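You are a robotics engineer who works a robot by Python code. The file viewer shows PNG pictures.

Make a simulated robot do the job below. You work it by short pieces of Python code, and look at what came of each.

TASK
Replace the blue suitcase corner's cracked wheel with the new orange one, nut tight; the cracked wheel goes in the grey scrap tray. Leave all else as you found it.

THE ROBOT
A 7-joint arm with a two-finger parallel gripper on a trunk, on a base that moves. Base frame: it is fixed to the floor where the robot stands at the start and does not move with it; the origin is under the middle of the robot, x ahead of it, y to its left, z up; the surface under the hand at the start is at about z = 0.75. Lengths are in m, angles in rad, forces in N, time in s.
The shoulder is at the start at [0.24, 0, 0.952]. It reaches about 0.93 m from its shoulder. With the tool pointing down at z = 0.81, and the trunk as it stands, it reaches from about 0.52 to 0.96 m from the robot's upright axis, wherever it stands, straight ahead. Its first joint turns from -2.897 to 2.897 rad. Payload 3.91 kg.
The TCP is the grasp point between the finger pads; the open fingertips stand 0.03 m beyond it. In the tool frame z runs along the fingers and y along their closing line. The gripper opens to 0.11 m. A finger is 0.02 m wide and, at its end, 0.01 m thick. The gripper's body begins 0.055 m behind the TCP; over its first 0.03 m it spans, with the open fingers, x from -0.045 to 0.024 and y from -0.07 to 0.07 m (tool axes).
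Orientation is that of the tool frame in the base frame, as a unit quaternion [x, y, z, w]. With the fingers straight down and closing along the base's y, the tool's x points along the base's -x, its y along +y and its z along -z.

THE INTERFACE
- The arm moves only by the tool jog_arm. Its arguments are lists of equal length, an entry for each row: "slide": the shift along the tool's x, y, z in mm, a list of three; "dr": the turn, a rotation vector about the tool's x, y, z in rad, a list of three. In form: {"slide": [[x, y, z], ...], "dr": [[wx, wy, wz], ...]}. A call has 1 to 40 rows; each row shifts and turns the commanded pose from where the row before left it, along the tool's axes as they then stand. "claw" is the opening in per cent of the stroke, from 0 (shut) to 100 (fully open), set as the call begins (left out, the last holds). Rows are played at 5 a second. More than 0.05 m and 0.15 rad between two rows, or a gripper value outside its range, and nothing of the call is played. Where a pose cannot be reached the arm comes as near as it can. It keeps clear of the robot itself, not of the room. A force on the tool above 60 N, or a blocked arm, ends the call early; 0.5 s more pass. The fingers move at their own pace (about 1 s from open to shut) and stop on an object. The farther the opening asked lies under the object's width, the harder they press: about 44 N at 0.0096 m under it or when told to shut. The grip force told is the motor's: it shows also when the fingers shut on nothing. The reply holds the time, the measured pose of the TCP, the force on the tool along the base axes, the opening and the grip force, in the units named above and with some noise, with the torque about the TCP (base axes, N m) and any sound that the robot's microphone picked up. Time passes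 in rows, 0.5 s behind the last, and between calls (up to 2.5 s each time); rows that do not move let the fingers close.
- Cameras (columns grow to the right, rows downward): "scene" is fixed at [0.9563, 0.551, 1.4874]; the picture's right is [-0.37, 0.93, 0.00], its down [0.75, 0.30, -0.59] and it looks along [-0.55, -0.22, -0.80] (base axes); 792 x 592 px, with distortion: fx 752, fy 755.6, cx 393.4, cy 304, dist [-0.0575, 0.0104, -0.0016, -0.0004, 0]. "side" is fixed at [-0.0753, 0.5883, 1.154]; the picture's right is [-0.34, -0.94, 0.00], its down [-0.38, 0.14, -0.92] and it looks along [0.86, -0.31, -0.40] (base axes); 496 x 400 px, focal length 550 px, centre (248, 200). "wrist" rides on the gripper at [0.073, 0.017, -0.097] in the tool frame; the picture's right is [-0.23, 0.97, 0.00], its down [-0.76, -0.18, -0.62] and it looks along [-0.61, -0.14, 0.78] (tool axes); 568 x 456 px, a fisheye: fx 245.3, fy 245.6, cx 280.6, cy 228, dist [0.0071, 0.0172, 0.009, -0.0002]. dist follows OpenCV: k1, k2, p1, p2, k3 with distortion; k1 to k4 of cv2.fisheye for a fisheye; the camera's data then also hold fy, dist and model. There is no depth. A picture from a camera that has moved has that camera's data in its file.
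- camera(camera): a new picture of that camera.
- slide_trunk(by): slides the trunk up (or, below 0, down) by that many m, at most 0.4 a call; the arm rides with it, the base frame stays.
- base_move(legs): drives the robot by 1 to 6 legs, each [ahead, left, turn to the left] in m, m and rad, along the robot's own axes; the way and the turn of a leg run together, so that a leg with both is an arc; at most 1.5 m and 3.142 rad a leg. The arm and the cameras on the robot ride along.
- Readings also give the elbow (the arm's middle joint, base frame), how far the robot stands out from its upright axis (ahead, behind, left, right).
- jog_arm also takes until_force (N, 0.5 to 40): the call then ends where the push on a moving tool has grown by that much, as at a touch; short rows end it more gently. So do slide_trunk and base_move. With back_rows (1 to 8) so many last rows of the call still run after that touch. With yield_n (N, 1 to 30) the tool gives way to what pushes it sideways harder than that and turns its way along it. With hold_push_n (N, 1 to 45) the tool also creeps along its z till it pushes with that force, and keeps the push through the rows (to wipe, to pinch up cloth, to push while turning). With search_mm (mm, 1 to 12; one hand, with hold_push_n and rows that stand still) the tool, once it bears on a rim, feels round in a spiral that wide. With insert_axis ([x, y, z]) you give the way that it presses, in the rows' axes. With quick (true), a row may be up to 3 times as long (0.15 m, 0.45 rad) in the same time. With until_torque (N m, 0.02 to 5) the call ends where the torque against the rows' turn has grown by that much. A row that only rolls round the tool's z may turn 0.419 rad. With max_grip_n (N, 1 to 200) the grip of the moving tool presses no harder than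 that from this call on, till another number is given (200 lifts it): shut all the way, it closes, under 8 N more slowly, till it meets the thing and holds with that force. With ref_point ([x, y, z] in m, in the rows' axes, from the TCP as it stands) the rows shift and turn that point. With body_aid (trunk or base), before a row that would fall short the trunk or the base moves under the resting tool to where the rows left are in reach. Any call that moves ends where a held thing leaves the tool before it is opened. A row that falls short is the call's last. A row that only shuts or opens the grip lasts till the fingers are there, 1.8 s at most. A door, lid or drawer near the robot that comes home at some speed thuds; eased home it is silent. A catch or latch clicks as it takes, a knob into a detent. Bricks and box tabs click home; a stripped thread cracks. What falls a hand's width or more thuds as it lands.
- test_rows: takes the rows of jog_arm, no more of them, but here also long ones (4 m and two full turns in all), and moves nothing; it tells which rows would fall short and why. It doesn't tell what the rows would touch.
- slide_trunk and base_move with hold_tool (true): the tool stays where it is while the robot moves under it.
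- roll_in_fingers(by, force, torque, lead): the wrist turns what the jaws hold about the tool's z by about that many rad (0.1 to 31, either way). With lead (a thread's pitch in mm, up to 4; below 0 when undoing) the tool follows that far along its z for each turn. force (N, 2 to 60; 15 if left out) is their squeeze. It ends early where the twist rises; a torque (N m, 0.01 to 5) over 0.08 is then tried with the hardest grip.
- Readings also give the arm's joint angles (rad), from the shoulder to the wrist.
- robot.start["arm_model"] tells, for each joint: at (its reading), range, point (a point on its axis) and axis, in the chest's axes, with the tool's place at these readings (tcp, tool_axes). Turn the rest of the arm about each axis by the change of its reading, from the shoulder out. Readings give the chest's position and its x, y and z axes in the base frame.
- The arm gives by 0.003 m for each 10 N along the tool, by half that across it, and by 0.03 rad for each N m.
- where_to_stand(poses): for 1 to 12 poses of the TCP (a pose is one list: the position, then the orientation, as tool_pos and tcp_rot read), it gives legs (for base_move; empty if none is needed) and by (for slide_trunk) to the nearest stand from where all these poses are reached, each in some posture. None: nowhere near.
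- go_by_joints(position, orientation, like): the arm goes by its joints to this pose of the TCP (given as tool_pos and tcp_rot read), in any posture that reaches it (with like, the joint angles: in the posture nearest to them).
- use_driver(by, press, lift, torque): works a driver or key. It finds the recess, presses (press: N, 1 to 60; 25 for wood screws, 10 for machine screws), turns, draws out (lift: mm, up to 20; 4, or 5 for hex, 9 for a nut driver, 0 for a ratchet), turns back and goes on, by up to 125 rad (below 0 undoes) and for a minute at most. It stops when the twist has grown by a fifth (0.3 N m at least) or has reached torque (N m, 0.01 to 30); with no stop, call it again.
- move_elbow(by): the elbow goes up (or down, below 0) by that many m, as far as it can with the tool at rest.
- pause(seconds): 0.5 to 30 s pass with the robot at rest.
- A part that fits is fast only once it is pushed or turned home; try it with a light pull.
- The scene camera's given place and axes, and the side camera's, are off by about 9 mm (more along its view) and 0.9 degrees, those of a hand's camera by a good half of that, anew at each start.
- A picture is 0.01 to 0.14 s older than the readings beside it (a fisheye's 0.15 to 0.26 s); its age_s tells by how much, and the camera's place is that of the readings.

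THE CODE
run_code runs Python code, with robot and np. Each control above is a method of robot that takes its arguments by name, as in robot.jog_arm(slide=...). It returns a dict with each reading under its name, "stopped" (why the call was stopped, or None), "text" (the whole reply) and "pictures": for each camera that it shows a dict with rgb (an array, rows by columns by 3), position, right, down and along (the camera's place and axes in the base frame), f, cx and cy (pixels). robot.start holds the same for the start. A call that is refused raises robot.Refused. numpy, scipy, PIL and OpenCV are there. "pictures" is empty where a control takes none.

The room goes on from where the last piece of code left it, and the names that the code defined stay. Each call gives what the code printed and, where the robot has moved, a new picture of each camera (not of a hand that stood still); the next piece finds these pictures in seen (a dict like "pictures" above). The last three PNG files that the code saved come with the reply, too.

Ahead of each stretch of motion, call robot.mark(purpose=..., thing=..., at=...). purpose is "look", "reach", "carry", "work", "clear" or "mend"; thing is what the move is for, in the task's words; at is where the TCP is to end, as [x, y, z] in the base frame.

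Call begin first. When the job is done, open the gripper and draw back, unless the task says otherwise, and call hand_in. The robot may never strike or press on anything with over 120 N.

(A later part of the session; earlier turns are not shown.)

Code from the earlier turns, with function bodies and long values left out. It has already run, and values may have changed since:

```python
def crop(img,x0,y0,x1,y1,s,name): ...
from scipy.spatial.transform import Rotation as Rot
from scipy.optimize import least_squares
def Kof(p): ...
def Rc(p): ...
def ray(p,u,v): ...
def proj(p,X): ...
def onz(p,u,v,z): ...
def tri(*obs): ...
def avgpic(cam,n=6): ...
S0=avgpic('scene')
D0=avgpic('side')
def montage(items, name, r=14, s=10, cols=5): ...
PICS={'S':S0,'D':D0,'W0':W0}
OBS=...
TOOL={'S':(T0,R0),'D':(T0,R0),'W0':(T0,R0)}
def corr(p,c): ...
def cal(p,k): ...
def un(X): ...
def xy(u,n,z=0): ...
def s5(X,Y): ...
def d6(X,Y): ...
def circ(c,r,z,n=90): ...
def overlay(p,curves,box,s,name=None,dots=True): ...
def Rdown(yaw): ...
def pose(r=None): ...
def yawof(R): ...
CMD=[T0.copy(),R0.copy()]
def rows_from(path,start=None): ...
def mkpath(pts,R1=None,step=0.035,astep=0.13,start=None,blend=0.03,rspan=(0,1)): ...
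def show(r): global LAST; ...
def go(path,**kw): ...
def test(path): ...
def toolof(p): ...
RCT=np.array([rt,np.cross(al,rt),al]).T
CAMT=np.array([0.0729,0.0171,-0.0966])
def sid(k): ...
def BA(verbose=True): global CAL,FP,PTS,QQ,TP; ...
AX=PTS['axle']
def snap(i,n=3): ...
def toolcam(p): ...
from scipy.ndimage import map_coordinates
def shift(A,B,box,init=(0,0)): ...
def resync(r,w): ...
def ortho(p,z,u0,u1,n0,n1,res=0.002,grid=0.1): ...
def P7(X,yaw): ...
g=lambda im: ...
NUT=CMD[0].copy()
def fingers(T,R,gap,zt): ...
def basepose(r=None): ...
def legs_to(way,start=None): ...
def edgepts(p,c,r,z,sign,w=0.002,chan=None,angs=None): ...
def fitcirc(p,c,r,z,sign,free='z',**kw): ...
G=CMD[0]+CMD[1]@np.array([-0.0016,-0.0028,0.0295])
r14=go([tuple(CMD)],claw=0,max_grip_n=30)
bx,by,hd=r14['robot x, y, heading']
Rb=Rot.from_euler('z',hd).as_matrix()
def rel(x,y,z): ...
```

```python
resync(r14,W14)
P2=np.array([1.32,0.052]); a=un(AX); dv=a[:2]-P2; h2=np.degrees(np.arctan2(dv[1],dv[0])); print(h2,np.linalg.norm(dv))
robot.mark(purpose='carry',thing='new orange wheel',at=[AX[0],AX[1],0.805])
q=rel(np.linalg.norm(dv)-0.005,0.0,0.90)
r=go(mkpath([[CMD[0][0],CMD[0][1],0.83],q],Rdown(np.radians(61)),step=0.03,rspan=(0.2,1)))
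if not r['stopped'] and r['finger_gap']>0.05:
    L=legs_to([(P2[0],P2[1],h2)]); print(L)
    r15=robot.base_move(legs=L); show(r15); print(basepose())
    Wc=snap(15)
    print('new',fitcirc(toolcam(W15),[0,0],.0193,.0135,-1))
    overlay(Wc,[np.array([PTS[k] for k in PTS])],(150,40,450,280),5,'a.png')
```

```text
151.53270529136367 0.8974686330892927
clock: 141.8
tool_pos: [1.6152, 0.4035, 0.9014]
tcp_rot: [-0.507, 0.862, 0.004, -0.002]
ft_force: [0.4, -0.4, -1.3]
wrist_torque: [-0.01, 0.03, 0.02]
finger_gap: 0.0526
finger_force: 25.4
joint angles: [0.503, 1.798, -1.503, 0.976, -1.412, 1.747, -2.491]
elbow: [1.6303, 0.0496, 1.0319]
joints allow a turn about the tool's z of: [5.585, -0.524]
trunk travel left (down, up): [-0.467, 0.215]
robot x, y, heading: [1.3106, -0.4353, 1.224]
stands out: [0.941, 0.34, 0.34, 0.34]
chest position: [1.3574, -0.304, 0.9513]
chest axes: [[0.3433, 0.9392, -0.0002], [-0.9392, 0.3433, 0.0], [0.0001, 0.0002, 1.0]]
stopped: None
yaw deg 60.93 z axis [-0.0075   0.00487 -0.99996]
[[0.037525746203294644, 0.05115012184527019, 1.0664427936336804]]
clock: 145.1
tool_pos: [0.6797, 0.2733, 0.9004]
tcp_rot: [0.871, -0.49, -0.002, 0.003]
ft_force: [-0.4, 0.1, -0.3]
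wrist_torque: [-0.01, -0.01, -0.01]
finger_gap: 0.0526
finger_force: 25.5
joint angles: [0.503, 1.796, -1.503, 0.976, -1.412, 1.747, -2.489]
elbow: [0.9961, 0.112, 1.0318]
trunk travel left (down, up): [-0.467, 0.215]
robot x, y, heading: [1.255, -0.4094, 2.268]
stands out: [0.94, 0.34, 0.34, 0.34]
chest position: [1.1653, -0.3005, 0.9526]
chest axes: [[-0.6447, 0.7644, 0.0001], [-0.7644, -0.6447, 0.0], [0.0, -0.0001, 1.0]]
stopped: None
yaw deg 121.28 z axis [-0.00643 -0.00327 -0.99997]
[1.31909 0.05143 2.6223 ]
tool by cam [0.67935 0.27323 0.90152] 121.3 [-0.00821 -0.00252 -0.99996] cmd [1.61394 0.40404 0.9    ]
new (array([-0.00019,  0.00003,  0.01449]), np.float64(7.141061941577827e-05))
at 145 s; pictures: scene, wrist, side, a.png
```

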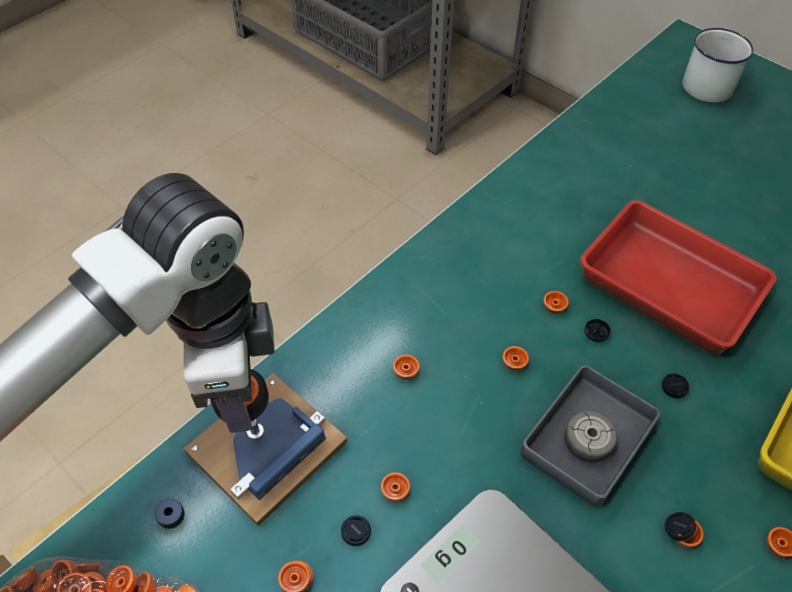

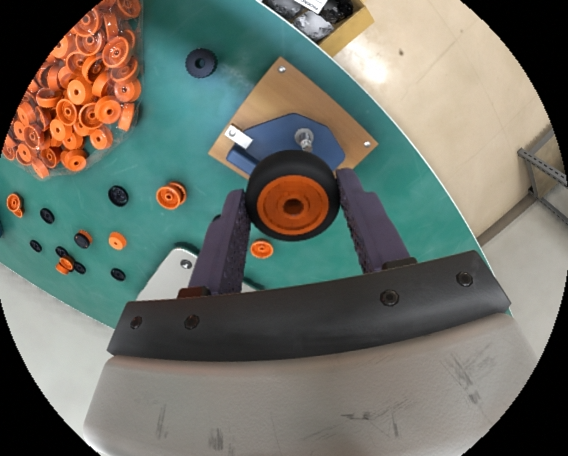

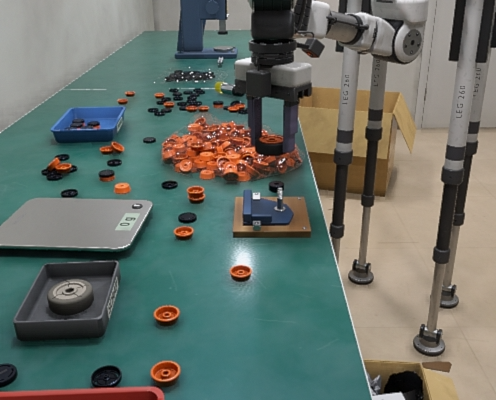

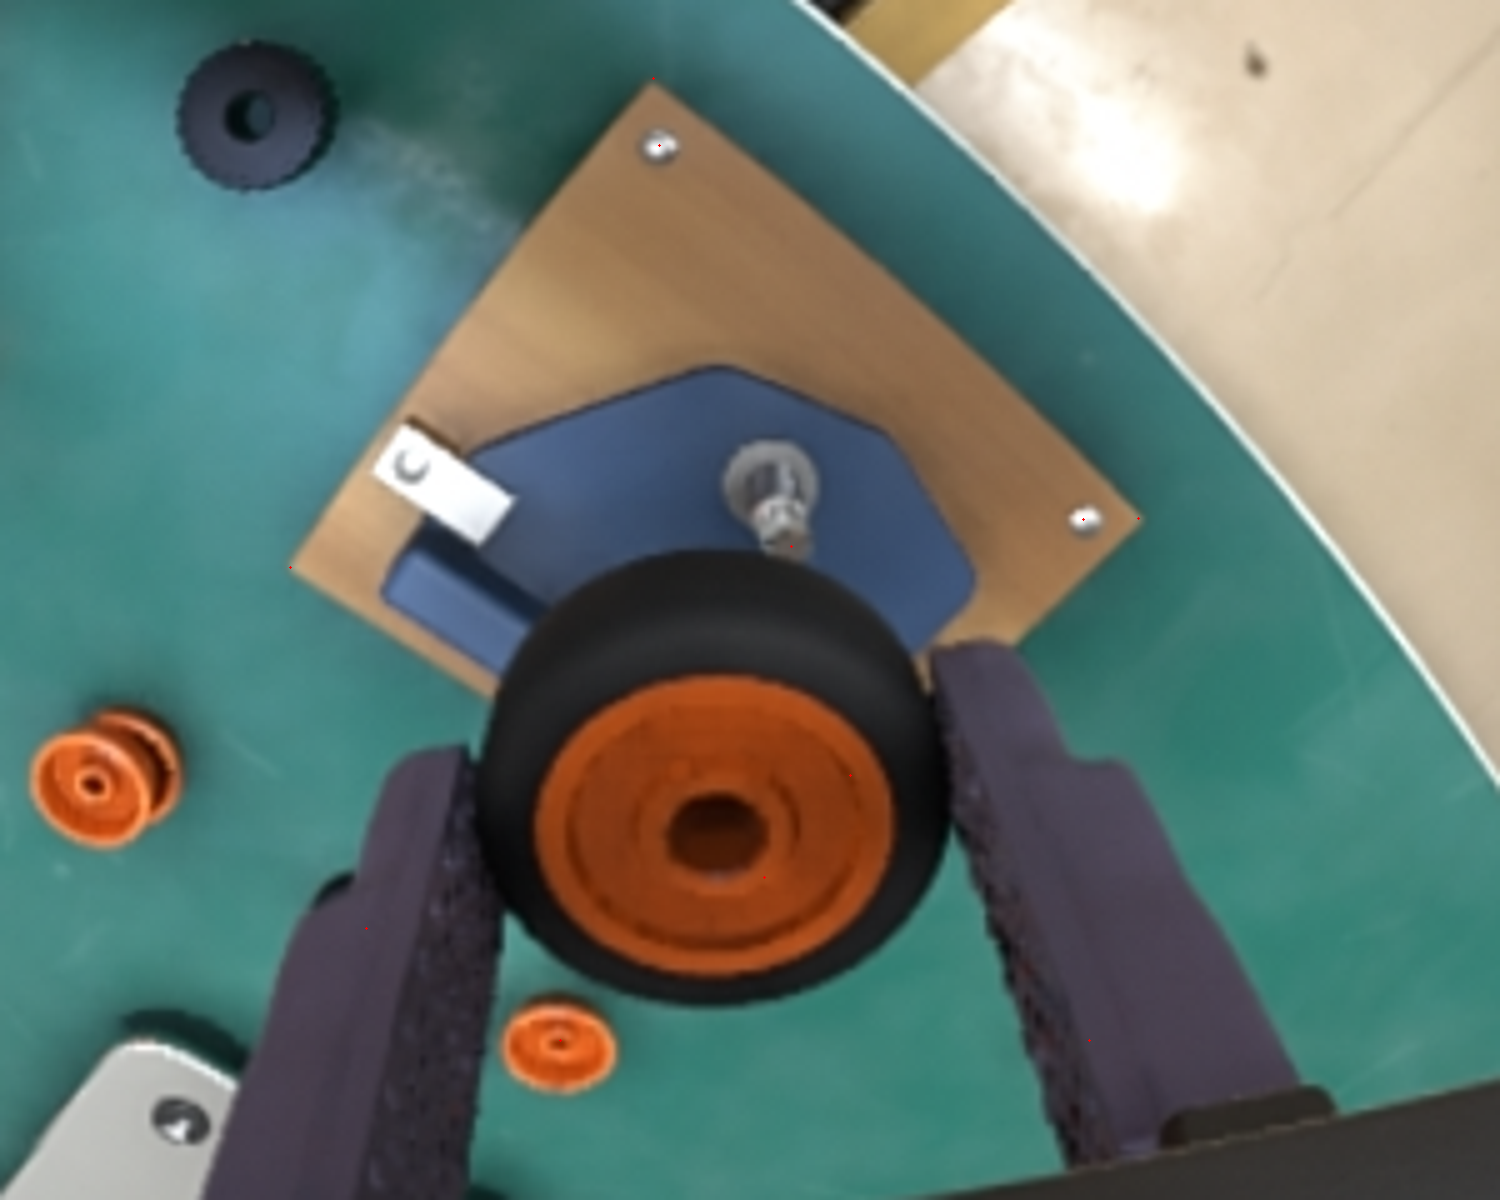

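```python
resync(r15,W15)
CMD[1]=Rot.from_matrix([CMD[1],Rdown(yawof(CMD[1]))]).mean().as_matrix()
YW=np.radians(121.3)
r16=go(mkpath([[AX[0],AX[1],0.872],[AX[0],AX[1],0.847]],Rdown(YW),step=0.015))
Wc=snap(16)
print('new',fitcirc(toolcam(W16),[0,0],.0193,.0135,-1))
it=[]
for nm,w in (('W15',W15),('W16',W16),('W7',W7),('W5',W5)):
    for k in ['scr1','scr2','bc1','bc2','bc3','bc4','hub4']:
        if nm in('W15','W16') and k=='bc1': continue
        it.append((nm+' '+k,w,*proj(cal(w,'W'),PTS[k])[0]))
montage(it[:12],'a.png',r=10,s=15,cols=4); montage(it[12:],'b.png',r=10,s=15,cols=4)
crop(D16['rgb'],235,140,325,230,10,'c.png')
```

```text
clock: 146.5
tool_pos: [0.6642, 0.2665, 0.8474]
tcp_rot: [0.871, -0.49, -0.002, 0.003]
ft_force: [-0.5, -0.1, -0.2]
wrist_torque: [-0.04, 0.0, 0.01]
finger_gap: 0.0526
finger_force: 26.1
joint angles: [0.49, 1.726, -1.539, 1.019, -1.447, 1.672, -2.449]
elbow: [0.9945, 0.115, 1.0065]
joints allow a turn about the tool's z of: [5.411, -0.524]
trunk travel left (down, up): [-0.467, 0.215]
robot x, y, heading: [1.255, -0.4095, 2.27]
stands out: [0.945, 0.34, 0.34, 0.34]
chest position: [1.1651, -0.3005, 0.9526]
chest axes: [[-0.645, 0.7642, 0.0], [-0.7642, -0.645, 0.0], [0.0, 0.0, 1.0]]
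stopped: None
yaw deg 121.28 z axis [-0.00643 -0.00327 -0.99997]
tool by cam [0.66425 0.26518 0.84616] 121.29 [-0.00732 -0.00306 -0.99997] cmd [0.66452 0.26575 0.847  ]
new (array([-0.00019,  0.00001,  0.01451]), np.float64(7.730207420160451e-05))
at 147 s; pictures: scene, wrist, side, a.png, b.png, c.png
```

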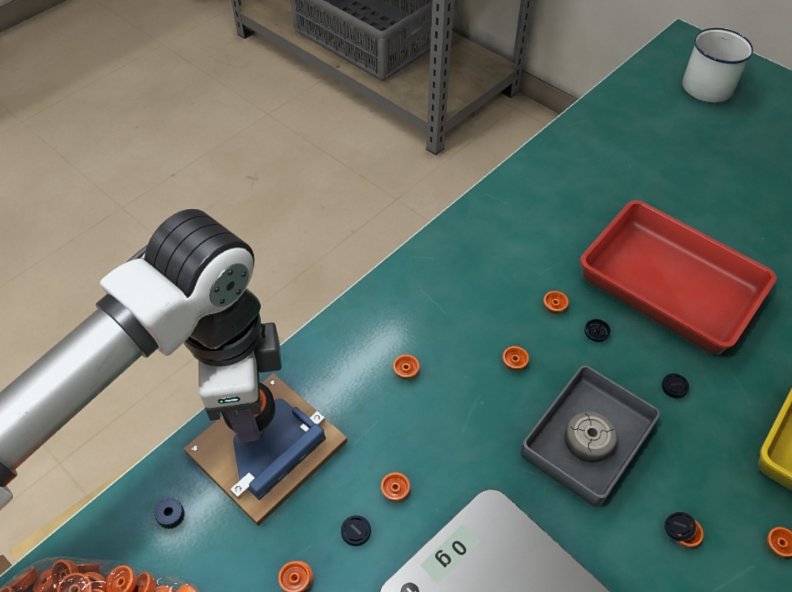

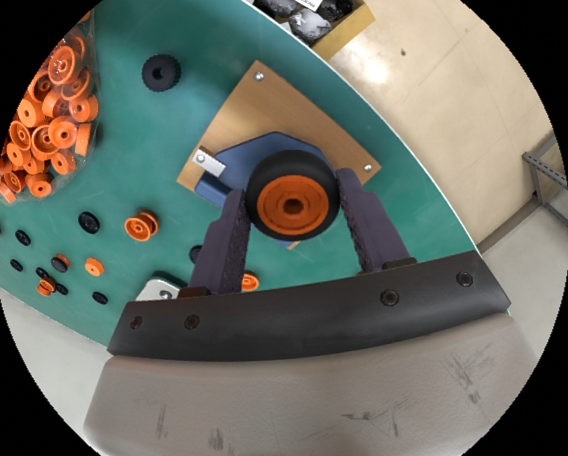

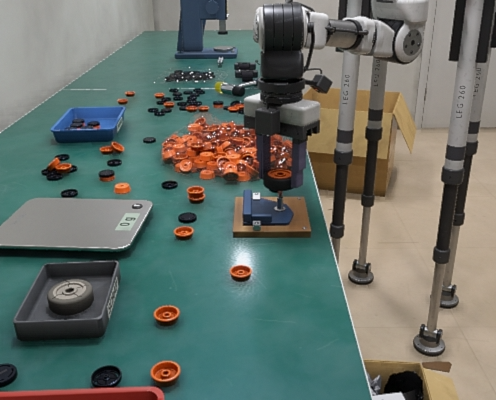

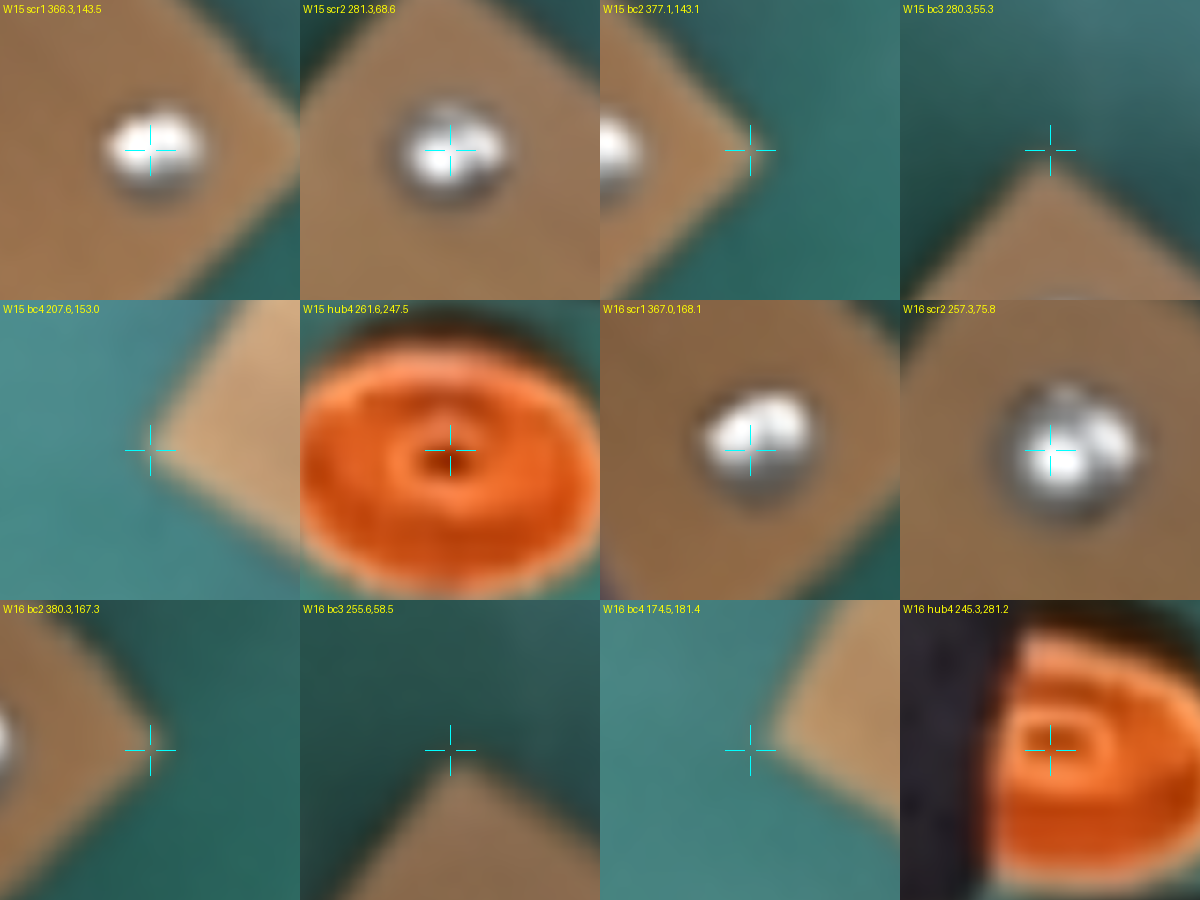

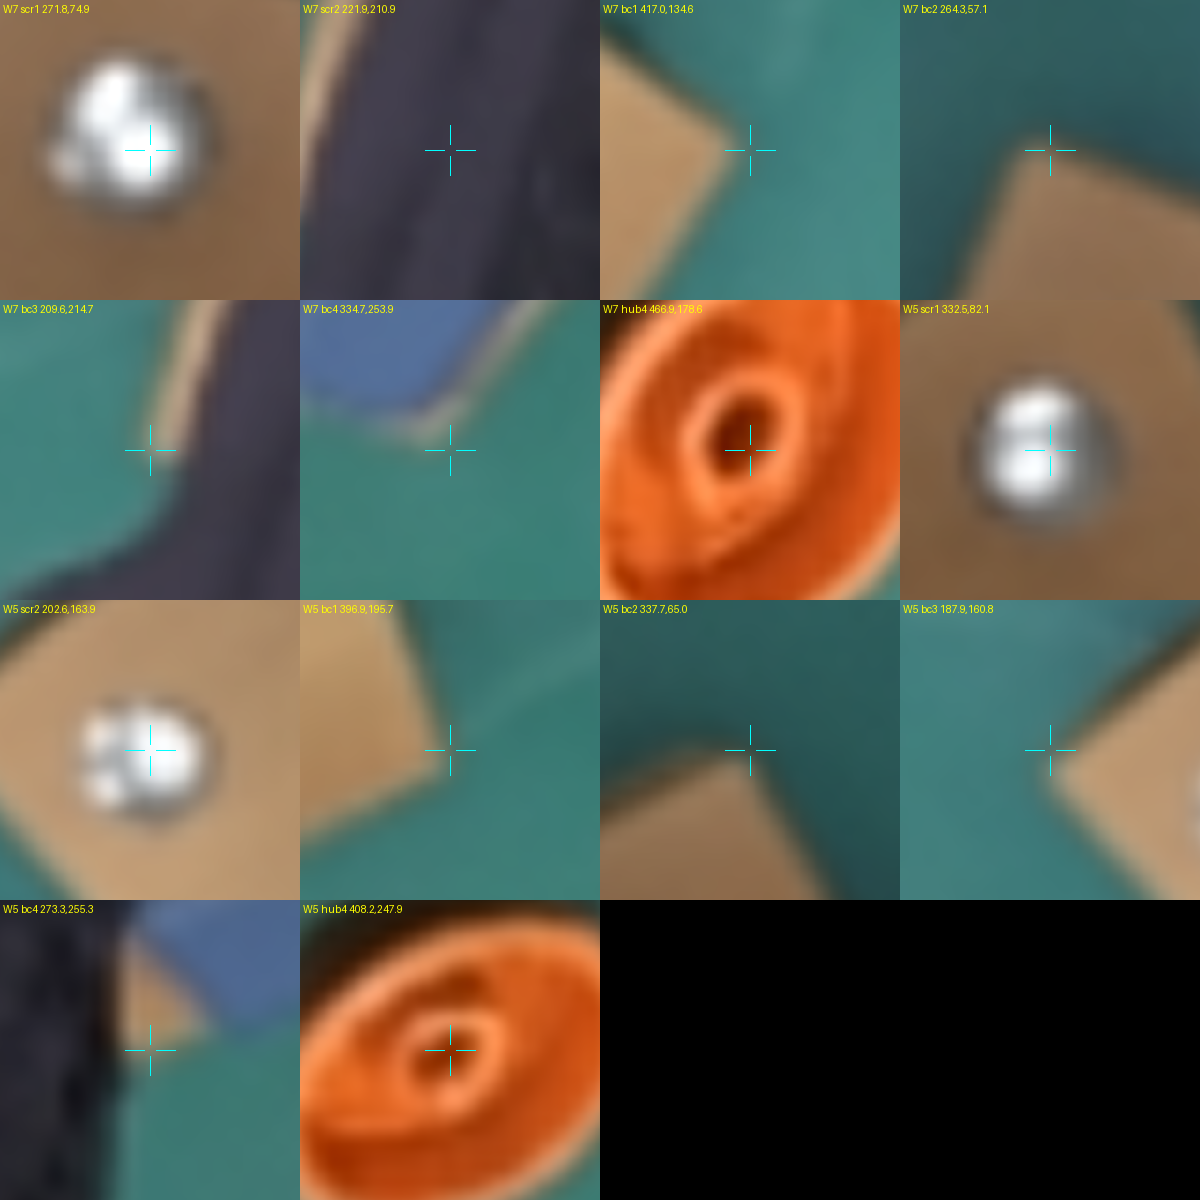

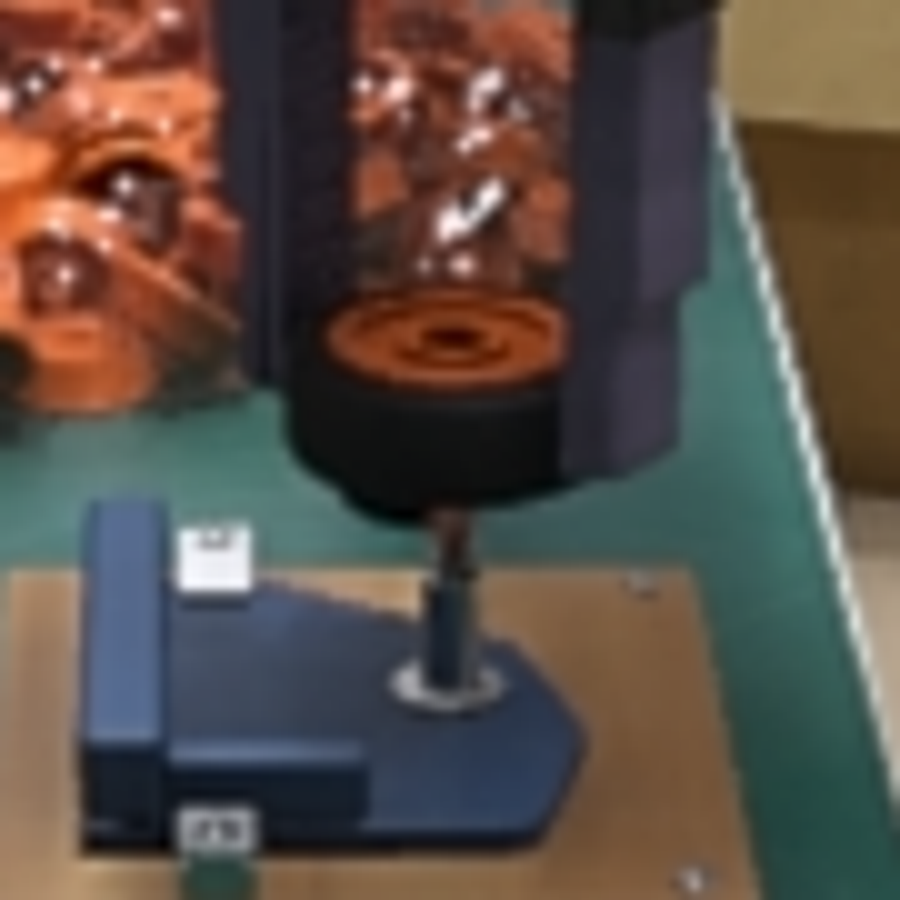

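```python
add={'W15':{'scr1':(366.6,143.6),'scr2':(281.3,68.6),'bc2':(378.1,143.5),'bc3':(280.1,55.3),'bc4':(207.3,153.3),'hub4':(261.2,248.2),'axle':(307.8,148.8)},
'W16':{'scr1':(367.7,168.1),'scr2':(258.2,75.9),'bc2':(381.5,167.2),'bc3':(255.9,58.8),'bc4':(175.6,181.2),'hub4':(245.6,280.8)},
'W7':{'scr1':(270.8,73.8),'bc1':(416.5,133.9),'bc2':(262.3,55.9),'bc4':(333.8,253.4),'hub4':(466.4,177.7)},
'W5':{'scr1':(332.2,82.4),'scr2':(202.3,164.5),'bc1':(397.0,197.0),'bc2':(337.2,64.9),'bc3':(187.0,161.9),'bc4':(271.6,256.9),'hub4':(407.7,248.6)}}
for nm,o in add.items():
    PICS[nm]=globals()[nm]; TOOL[nm]=toolof(PICS[nm])
    for k,uv in o.items(): OBS[k][nm]=uv
BA()
T,R=TP['16']; print('axle tip in tool',R.T@(PTS['axle']-T),T,R[:,2])
print('new',fitcirc(toolcam(W16),[0,0],.0193,.0135,-1))
print('old',fitcirc(toolcam(W8),[0,0],.0193,.0135,-1))
```

```text
cost 89.82638864237033 134
{'S': array([-0.00302, -0.00709, -0.00421,  0.00768, -0.00491, -0.00331]), 'D': array([ 0.00435,  0.0058 , -0.00121, -0.00867, -0.00485,  0.00854]), 'W': array([-0.00612,  0.00021,  0.00211, -0.00543, -0.0013 , -0.00549])} [0.00957 0.02999 0.00104]
[[ 0.00022 -0.00006  0.00039  0.0009  -0.00143 -0.00095]
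 [-0.00027 -0.0003   0.00019 -0.0011   0.00081 -0.0002 ]
 [-0.0002   0.00001 -0.00076 -0.00096 -0.00005  0.00001]
 [ 0.00038 -0.00012  0.00048  0.00074 -0.00086 -0.00071]
 [-0.00049  0.00007 -0.00064 -0.00049  0.00136  0.00164]
 [ 0.00043  0.00048  0.00034  0.00068 -0.0011  -0.00048]]
hub1 [0.5209  0.38275 0.75835] [0.00049 0.00047 0.00075]
hub2 [0.4617  0.49634 0.75833] [0.00065 0.00066 0.00076]
hub3 [0.36418 0.51855 0.75832] [0.00078 0.00078 0.00076]
hub4 [0.66124 0.42694 0.75828] [0.00041 0.00049 0.00074]
scr1 [0.59996 0.25134 0.76286] [0.00031 0.00031 0.00073]
scr2 [0.70452 0.21227 0.76276] [0.00038 0.00036 0.00074]
bc1 [0.63002 0.35794 0.76207] [0.00034 0.00038 0.00072]
bc2 [0.58854 0.24622 0.76226] [0.00032 0.00032 0.00072]
bc3 [0.70952 0.20097 0.76222] [0.0004  0.00038 0.00073]
bc4 [0.75137 0.31322 0.76227] [0.00044 0.0004  0.00073]
cap2 [0.42417 0.67851 0.75507] [0.00096 0.00105 0.00105]
cap3 [0.71809 0.40718 0.75629] [0.00048 0.00051 0.00082]
axle [0.6645  0.26536 0.80507] [0.00033 0.00032 0.00072]
cl [0.62534 0.32029 0.7716 ] [0.00035 0.00036 0.00094]
('bc1', 'W0', array([0.60953, 0.50781]))
('bc4', 'W5', array([ 0.78321, -0.50917]))
('f', 'W1', array([0.17878, 0.81157]))
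axle tip in tool [-0.00026 -0.00032  0.04157] [0.66463 0.26507 0.84663] [-0.00646 -0.00231 -0.99998]
new (array([-0.00025,  0.00003,  0.01457]), np.float64(7.907434053201073e-05))
old (array([0.00024, 0.00001, 0.01343]), np.float64(7.894609957151237e-05))
at 147 s; pictures: none, as the robot has not moved
```

```python
AX=PTS['axle'].copy(); Sc=cal(S0,'S'); Dc=cal(D0,'D')
CMD[0]=TP['16'][0].copy()
robot.mark(purpose='carry',thing='new orange wheel',at=[AX[0],AX[1],0.8055])
r17=go(mkpath([[AX[0]+.0001,AX[1],0.842],[AX[0]+.0001,AX[1],0.799]],step=0.0045),until_force=5)
Wc=snap(17)
print('new',fitcirc(toolcam(W17),[0,0],.0193,.0135,-1))
crop(W17['rgb'],215,130,370,270,7,'a.png');crop(D17['rgb'],235,150,325,240,10,'b.png')
```

```text
clock: 148.8
tool_pos: [0.6641, 0.2645, 0.825]
tcp_rot: [0.871, -0.49, -0.002, 0.003]
ft_force: [-0.1, -1.0, -0.9]
wrist_torque: [-0.02, -0.03, 0.02]
finger_gap: 0.0526
finger_force: 26.0
joint angles: [0.501, 1.698, -1.555, 1.044, -1.463, 1.642, -2.438]
elbow: [0.9951, 0.1175, 0.9996]
joints allow a turn about the tool's z of: [5.411, -0.524]
trunk travel left (down, up): [-0.467, 0.215]
robot x, y, heading: [1.2549, -0.4094, 2.27]
stands out: [0.945, 0.34, 0.34, 0.34]
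chest position: [1.1651, -0.3004, 0.9526]
chest axes: [[-0.645, 0.7642, 0.0], [-0.7642, -0.645, 0.0], [0.0, 0.0, 1.0]]
stopped in row 9: the force on the tool changed by as much as was asked; the commanded pose now lies on the row's line, as far along as the tool got
stopped: stopped in row 9: the force on the tool changed by as much as was asked; the commanded pose now lies on the row's line, as far along as the tool got
yaw deg 121.28 z axis [-0.00643 -0.00327 -0.99997]
tool by cam [0.66481 0.26548 0.82606] 121.38 [-0.00649 -0.00271 -0.99998] cmd [0.6641 0.2645 0.825 ]
new (array([-0.00026,  0.00002,  0.01456]), np.float64(8.87953414108484e-05))
at 149 s; pictures: scene, wrist, side, a.png, b.png
```

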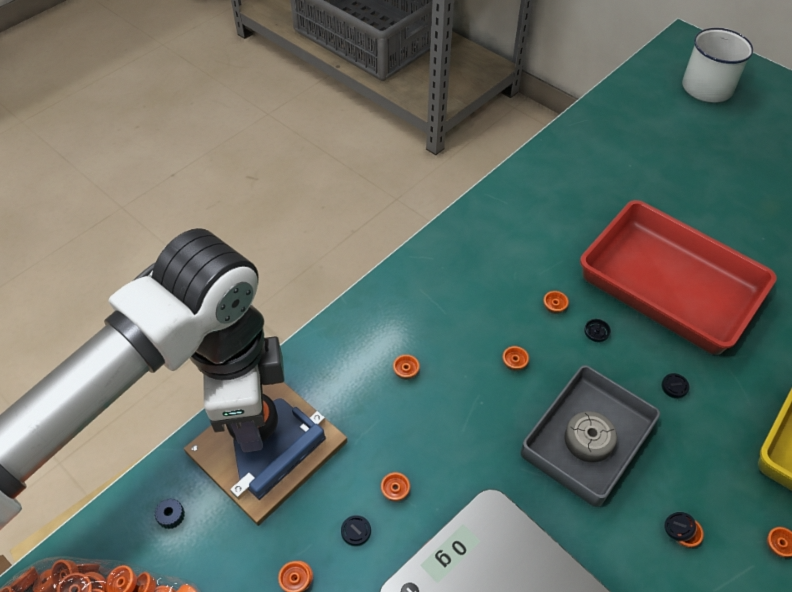

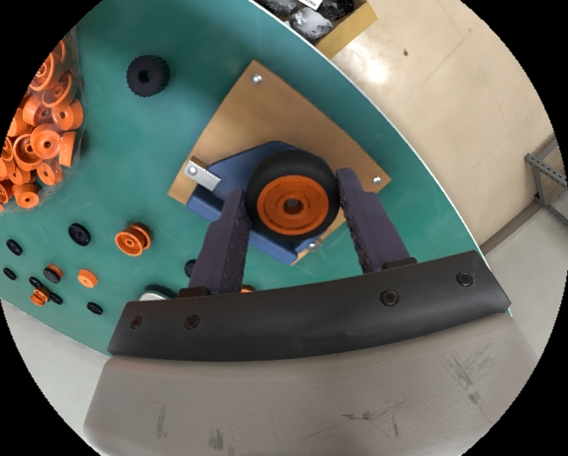

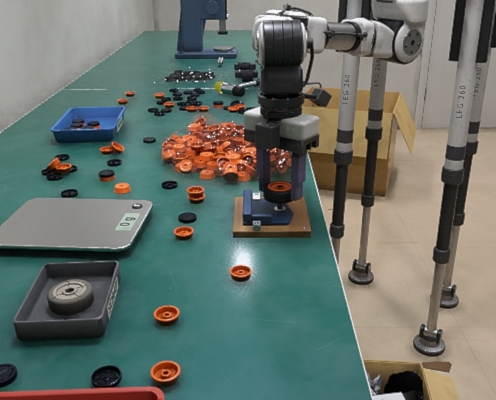

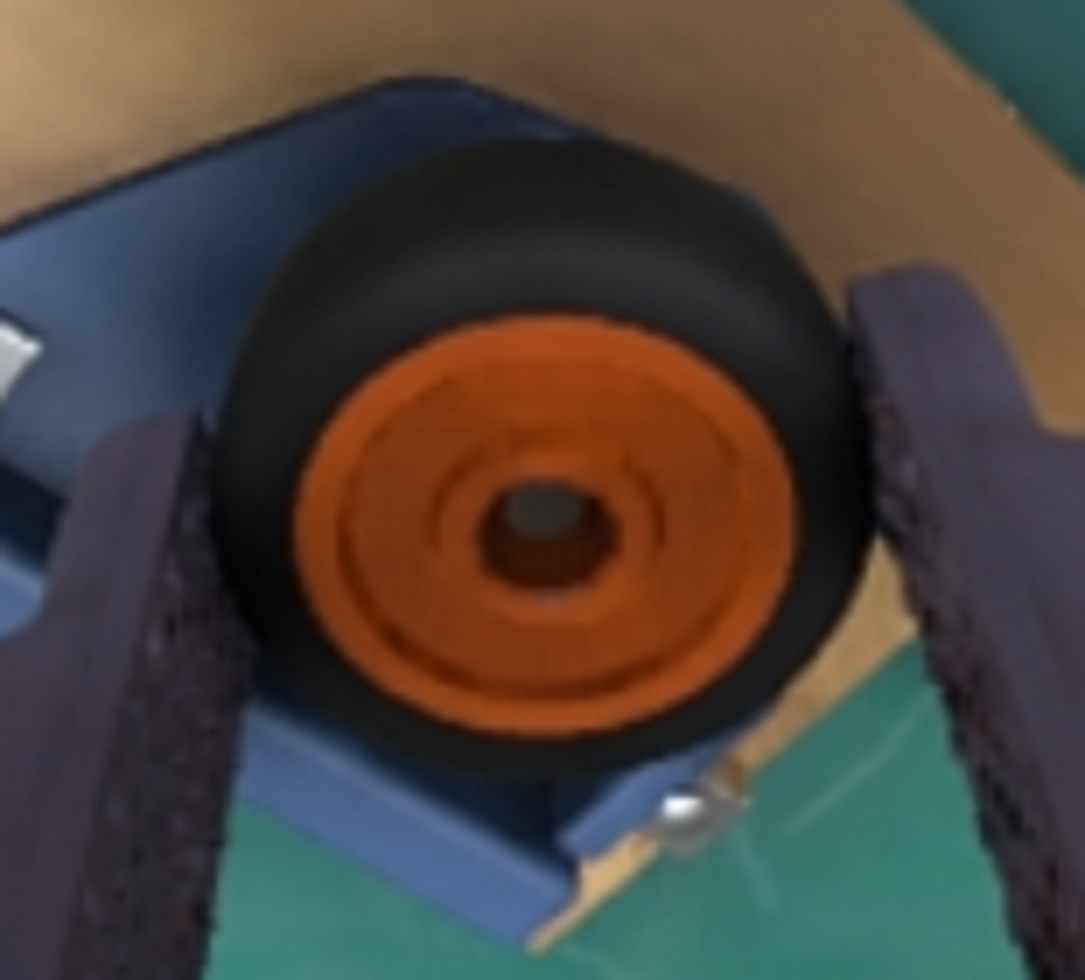

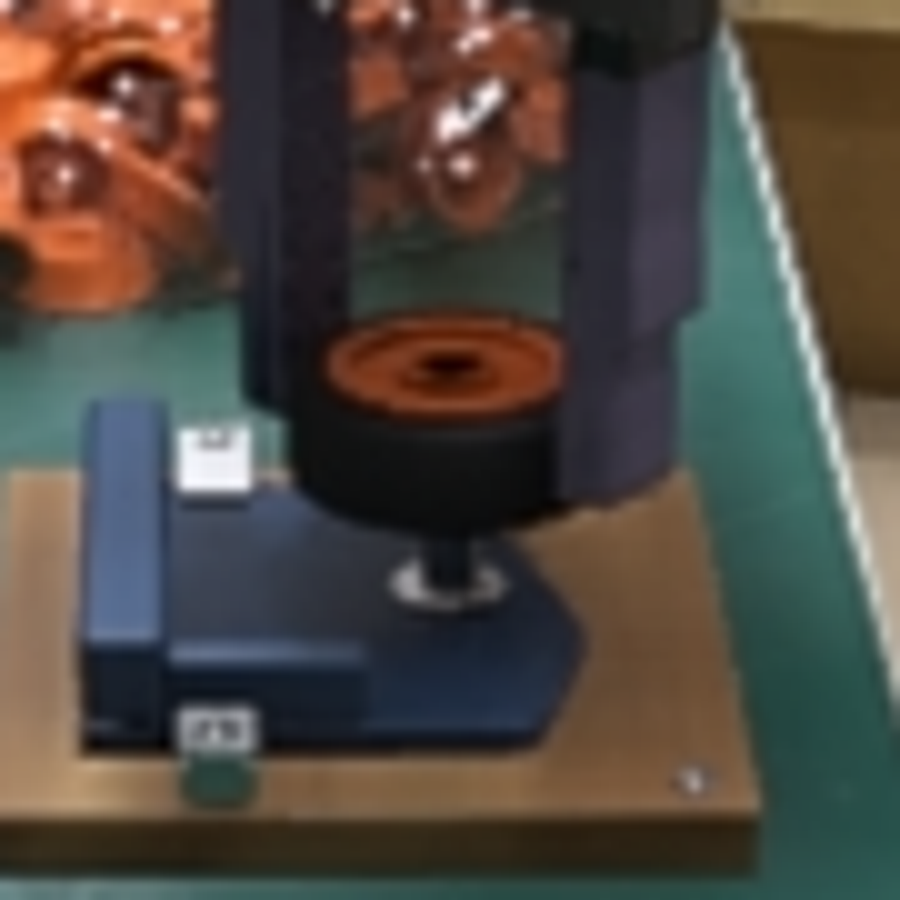

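```python
tc=toolcam(W17)
print('tip W2',fitcirc(toolcam(W2),[0,-.0004],.0032,.0200,-1,free='r',w=0.001))
print('tip',fitcirc(tc,[-0.0004,0],.0032,.0205,-1,free='r',w=0.001,chan=1,angs=np.linspace(np.radians(85),np.radians(300),40)))
print('bore',fitcirc(tc,[-0.0003,0],.00524,.0146,1,free='r',w=0.001,angs=np.linspace(np.radians(60),np.radians(325),50)))
print('bore15',fitcirc(toolcam(W15),[-0.0003,0],.00524,.0146,1,free='r',w=0.001))
q=dict(tc); q['rgb']=g(tc['rgb'])
overlay(q,[circ([-.0003,0],.0032,.0205,40),circ([-.0003,0],.0052,.0146,40)],(273,187,313,223),28,'a.png')
it=[(k,W17,*proj(cal(W17,'W'),PTS[k])[0]) for k in ['scr1','scr2','bc1','bc2','bc3','bc4']]
montage(it,'b.png',r=10,s=15,cols=3)
```

```text
tip W2 (array([-0.00003, -0.00022,  0.00317]), np.float64(6.573847922737249e-05))
tip (array([-0.00089, -0.00009,  0.00305]), np.float64(8.356611905581792e-05))
bore (array([0.00028, 0.0001 , 0.00526]), np.float64(8.862463790530696e-05))
bore15 (array([-0.00009,  0.00042,  0.00547]), np.float64(0.00018114579438484758))
at 149 s; pictures: a.png, b.png
```

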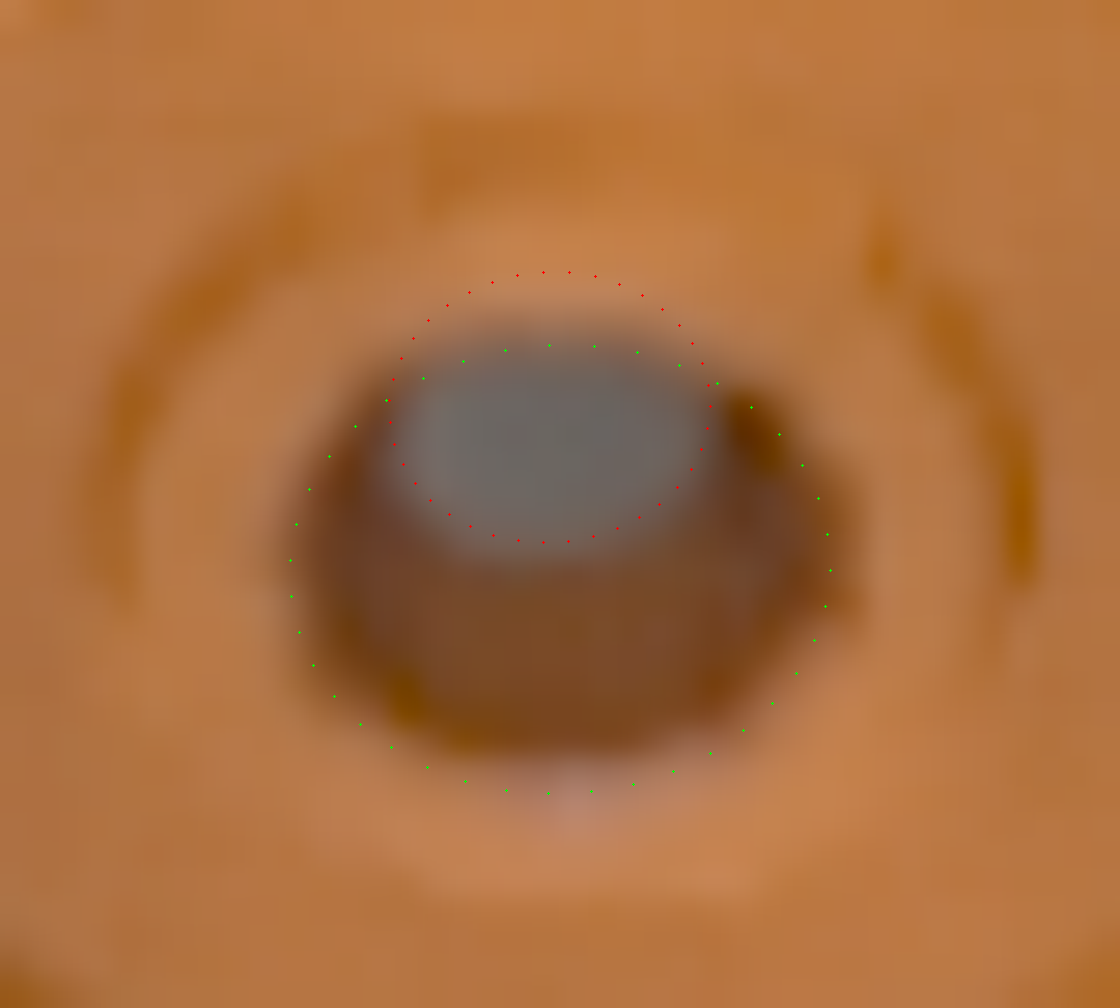

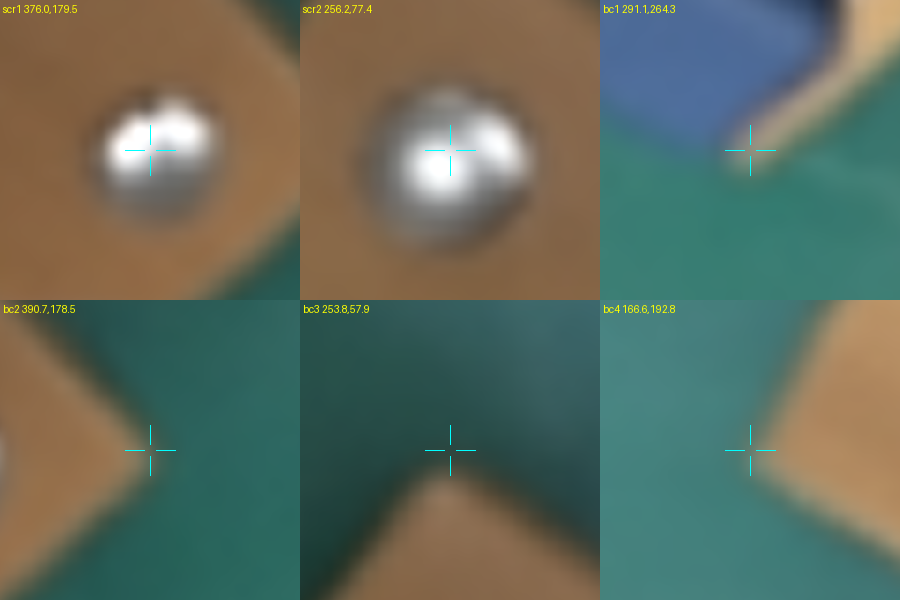

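```python
def pnp(w,obs):
    T0_,R0_=toolof(w)
    def mk(d):
        T=T0_+d[:3];R=Rot.from_rotvec(d[3:]).as_matrix()@R0_; p=dict(w); p['position']=T+R@CAMT; p['right'],p['down'],p['along']=(R@RCT).T; return T,R,cal(p,'W')
    def f(d):
        p=mk(d)[2]; return np.r_[np.concatenate([(proj(p,PTS[k])[0]-uv)/0.3 for k,uv in obs.items()]),d/[.0007,.0007,.0007,.002,.002,.002]]
    s=least_squares(f,np.zeros(6),x_scale=0.001); return mk(s.x)
T,R,p=pnp(W17,{'scr1':(376.3,180.3),'scr2':(256.0,78.7),'bc1':(290.7,266.0),'bc2':(391.3,179.1),'bc3':(253.2,58.8),'bc4':(166.5,193.6)})
print('axle tip in tool',R.T@(AX-T),T)
CMD[:]=[T,R]
p1=T+R@np.array([-0.0007,-0.0001,0])
r18=go([(p1,R)]+mkpath([[p1[0],p1[1],0.799]],start=(p1,R),step=0.004),until_force=7)
Wc=snap(18)
print('new',fitcirc(toolcam(W18),[0,0],.0193,.0135,-1))
crop(W18['rgb'],215,130,370,270,7,'a.png');crop(D18['rgb'],235,150,325,240,10,'b.png')
```

```text
axle tip in tool [-0.0004   0.00002  0.0202 ] [0.66483 0.26511 0.82527]
clock: 150.1
tool_pos: [0.6629, 0.2655, 0.8257]
tcp_rot: [0.872, -0.49, -0.002, 0.004]
ft_force: [1.8, -1.6, 1.6]
wrist_torque: [-0.05, -0.05, 0.04]
finger_gap: 0.0526
finger_force: 25.9
joint angles: [0.497, 1.698, -1.555, 1.035, -1.461, 1.644, -2.443]
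elbow: [0.9951, 0.1203, 0.9989]
joints allow a turn about the tool's z of: [5.411, -0.524]
trunk travel left (down, up): [-0.467, 0.215]
robot x, y, heading: [1.2549, -0.4095, 2.27]
stands out: [0.945, 0.34, 0.34, 0.34]
chest position: [1.1652, -0.3006, 0.9526]
chest axes: [[-0.645, 0.7642, 0.0002], [-0.7642, -0.645, 0.0], [0.0001, -0.0002, 1.0]]
stopped in row 4: the force on the tool changed by as much as was asked; the commanded pose now lies on the row's line, as far along as the tool got
stopped: stopped in row 4: the force on the tool changed by as much as was asked; the commanded pose now lies on the row's line, as far along as the tool got
yaw deg 121.33 z axis [-0.0074  -0.00501 -0.99996]
tool by cam [0.66483 0.26522 0.82549] 121.21 [-0.00638 -0.00507 -0.99997] cmd [0.6629 0.2655 0.8257]
new (array([-0.00021,  0.00004,  0.01452]), np.float64(7.374699626061347e-05))
at 150 s; pictures: scene, wrist, side, a.png, b.png
```

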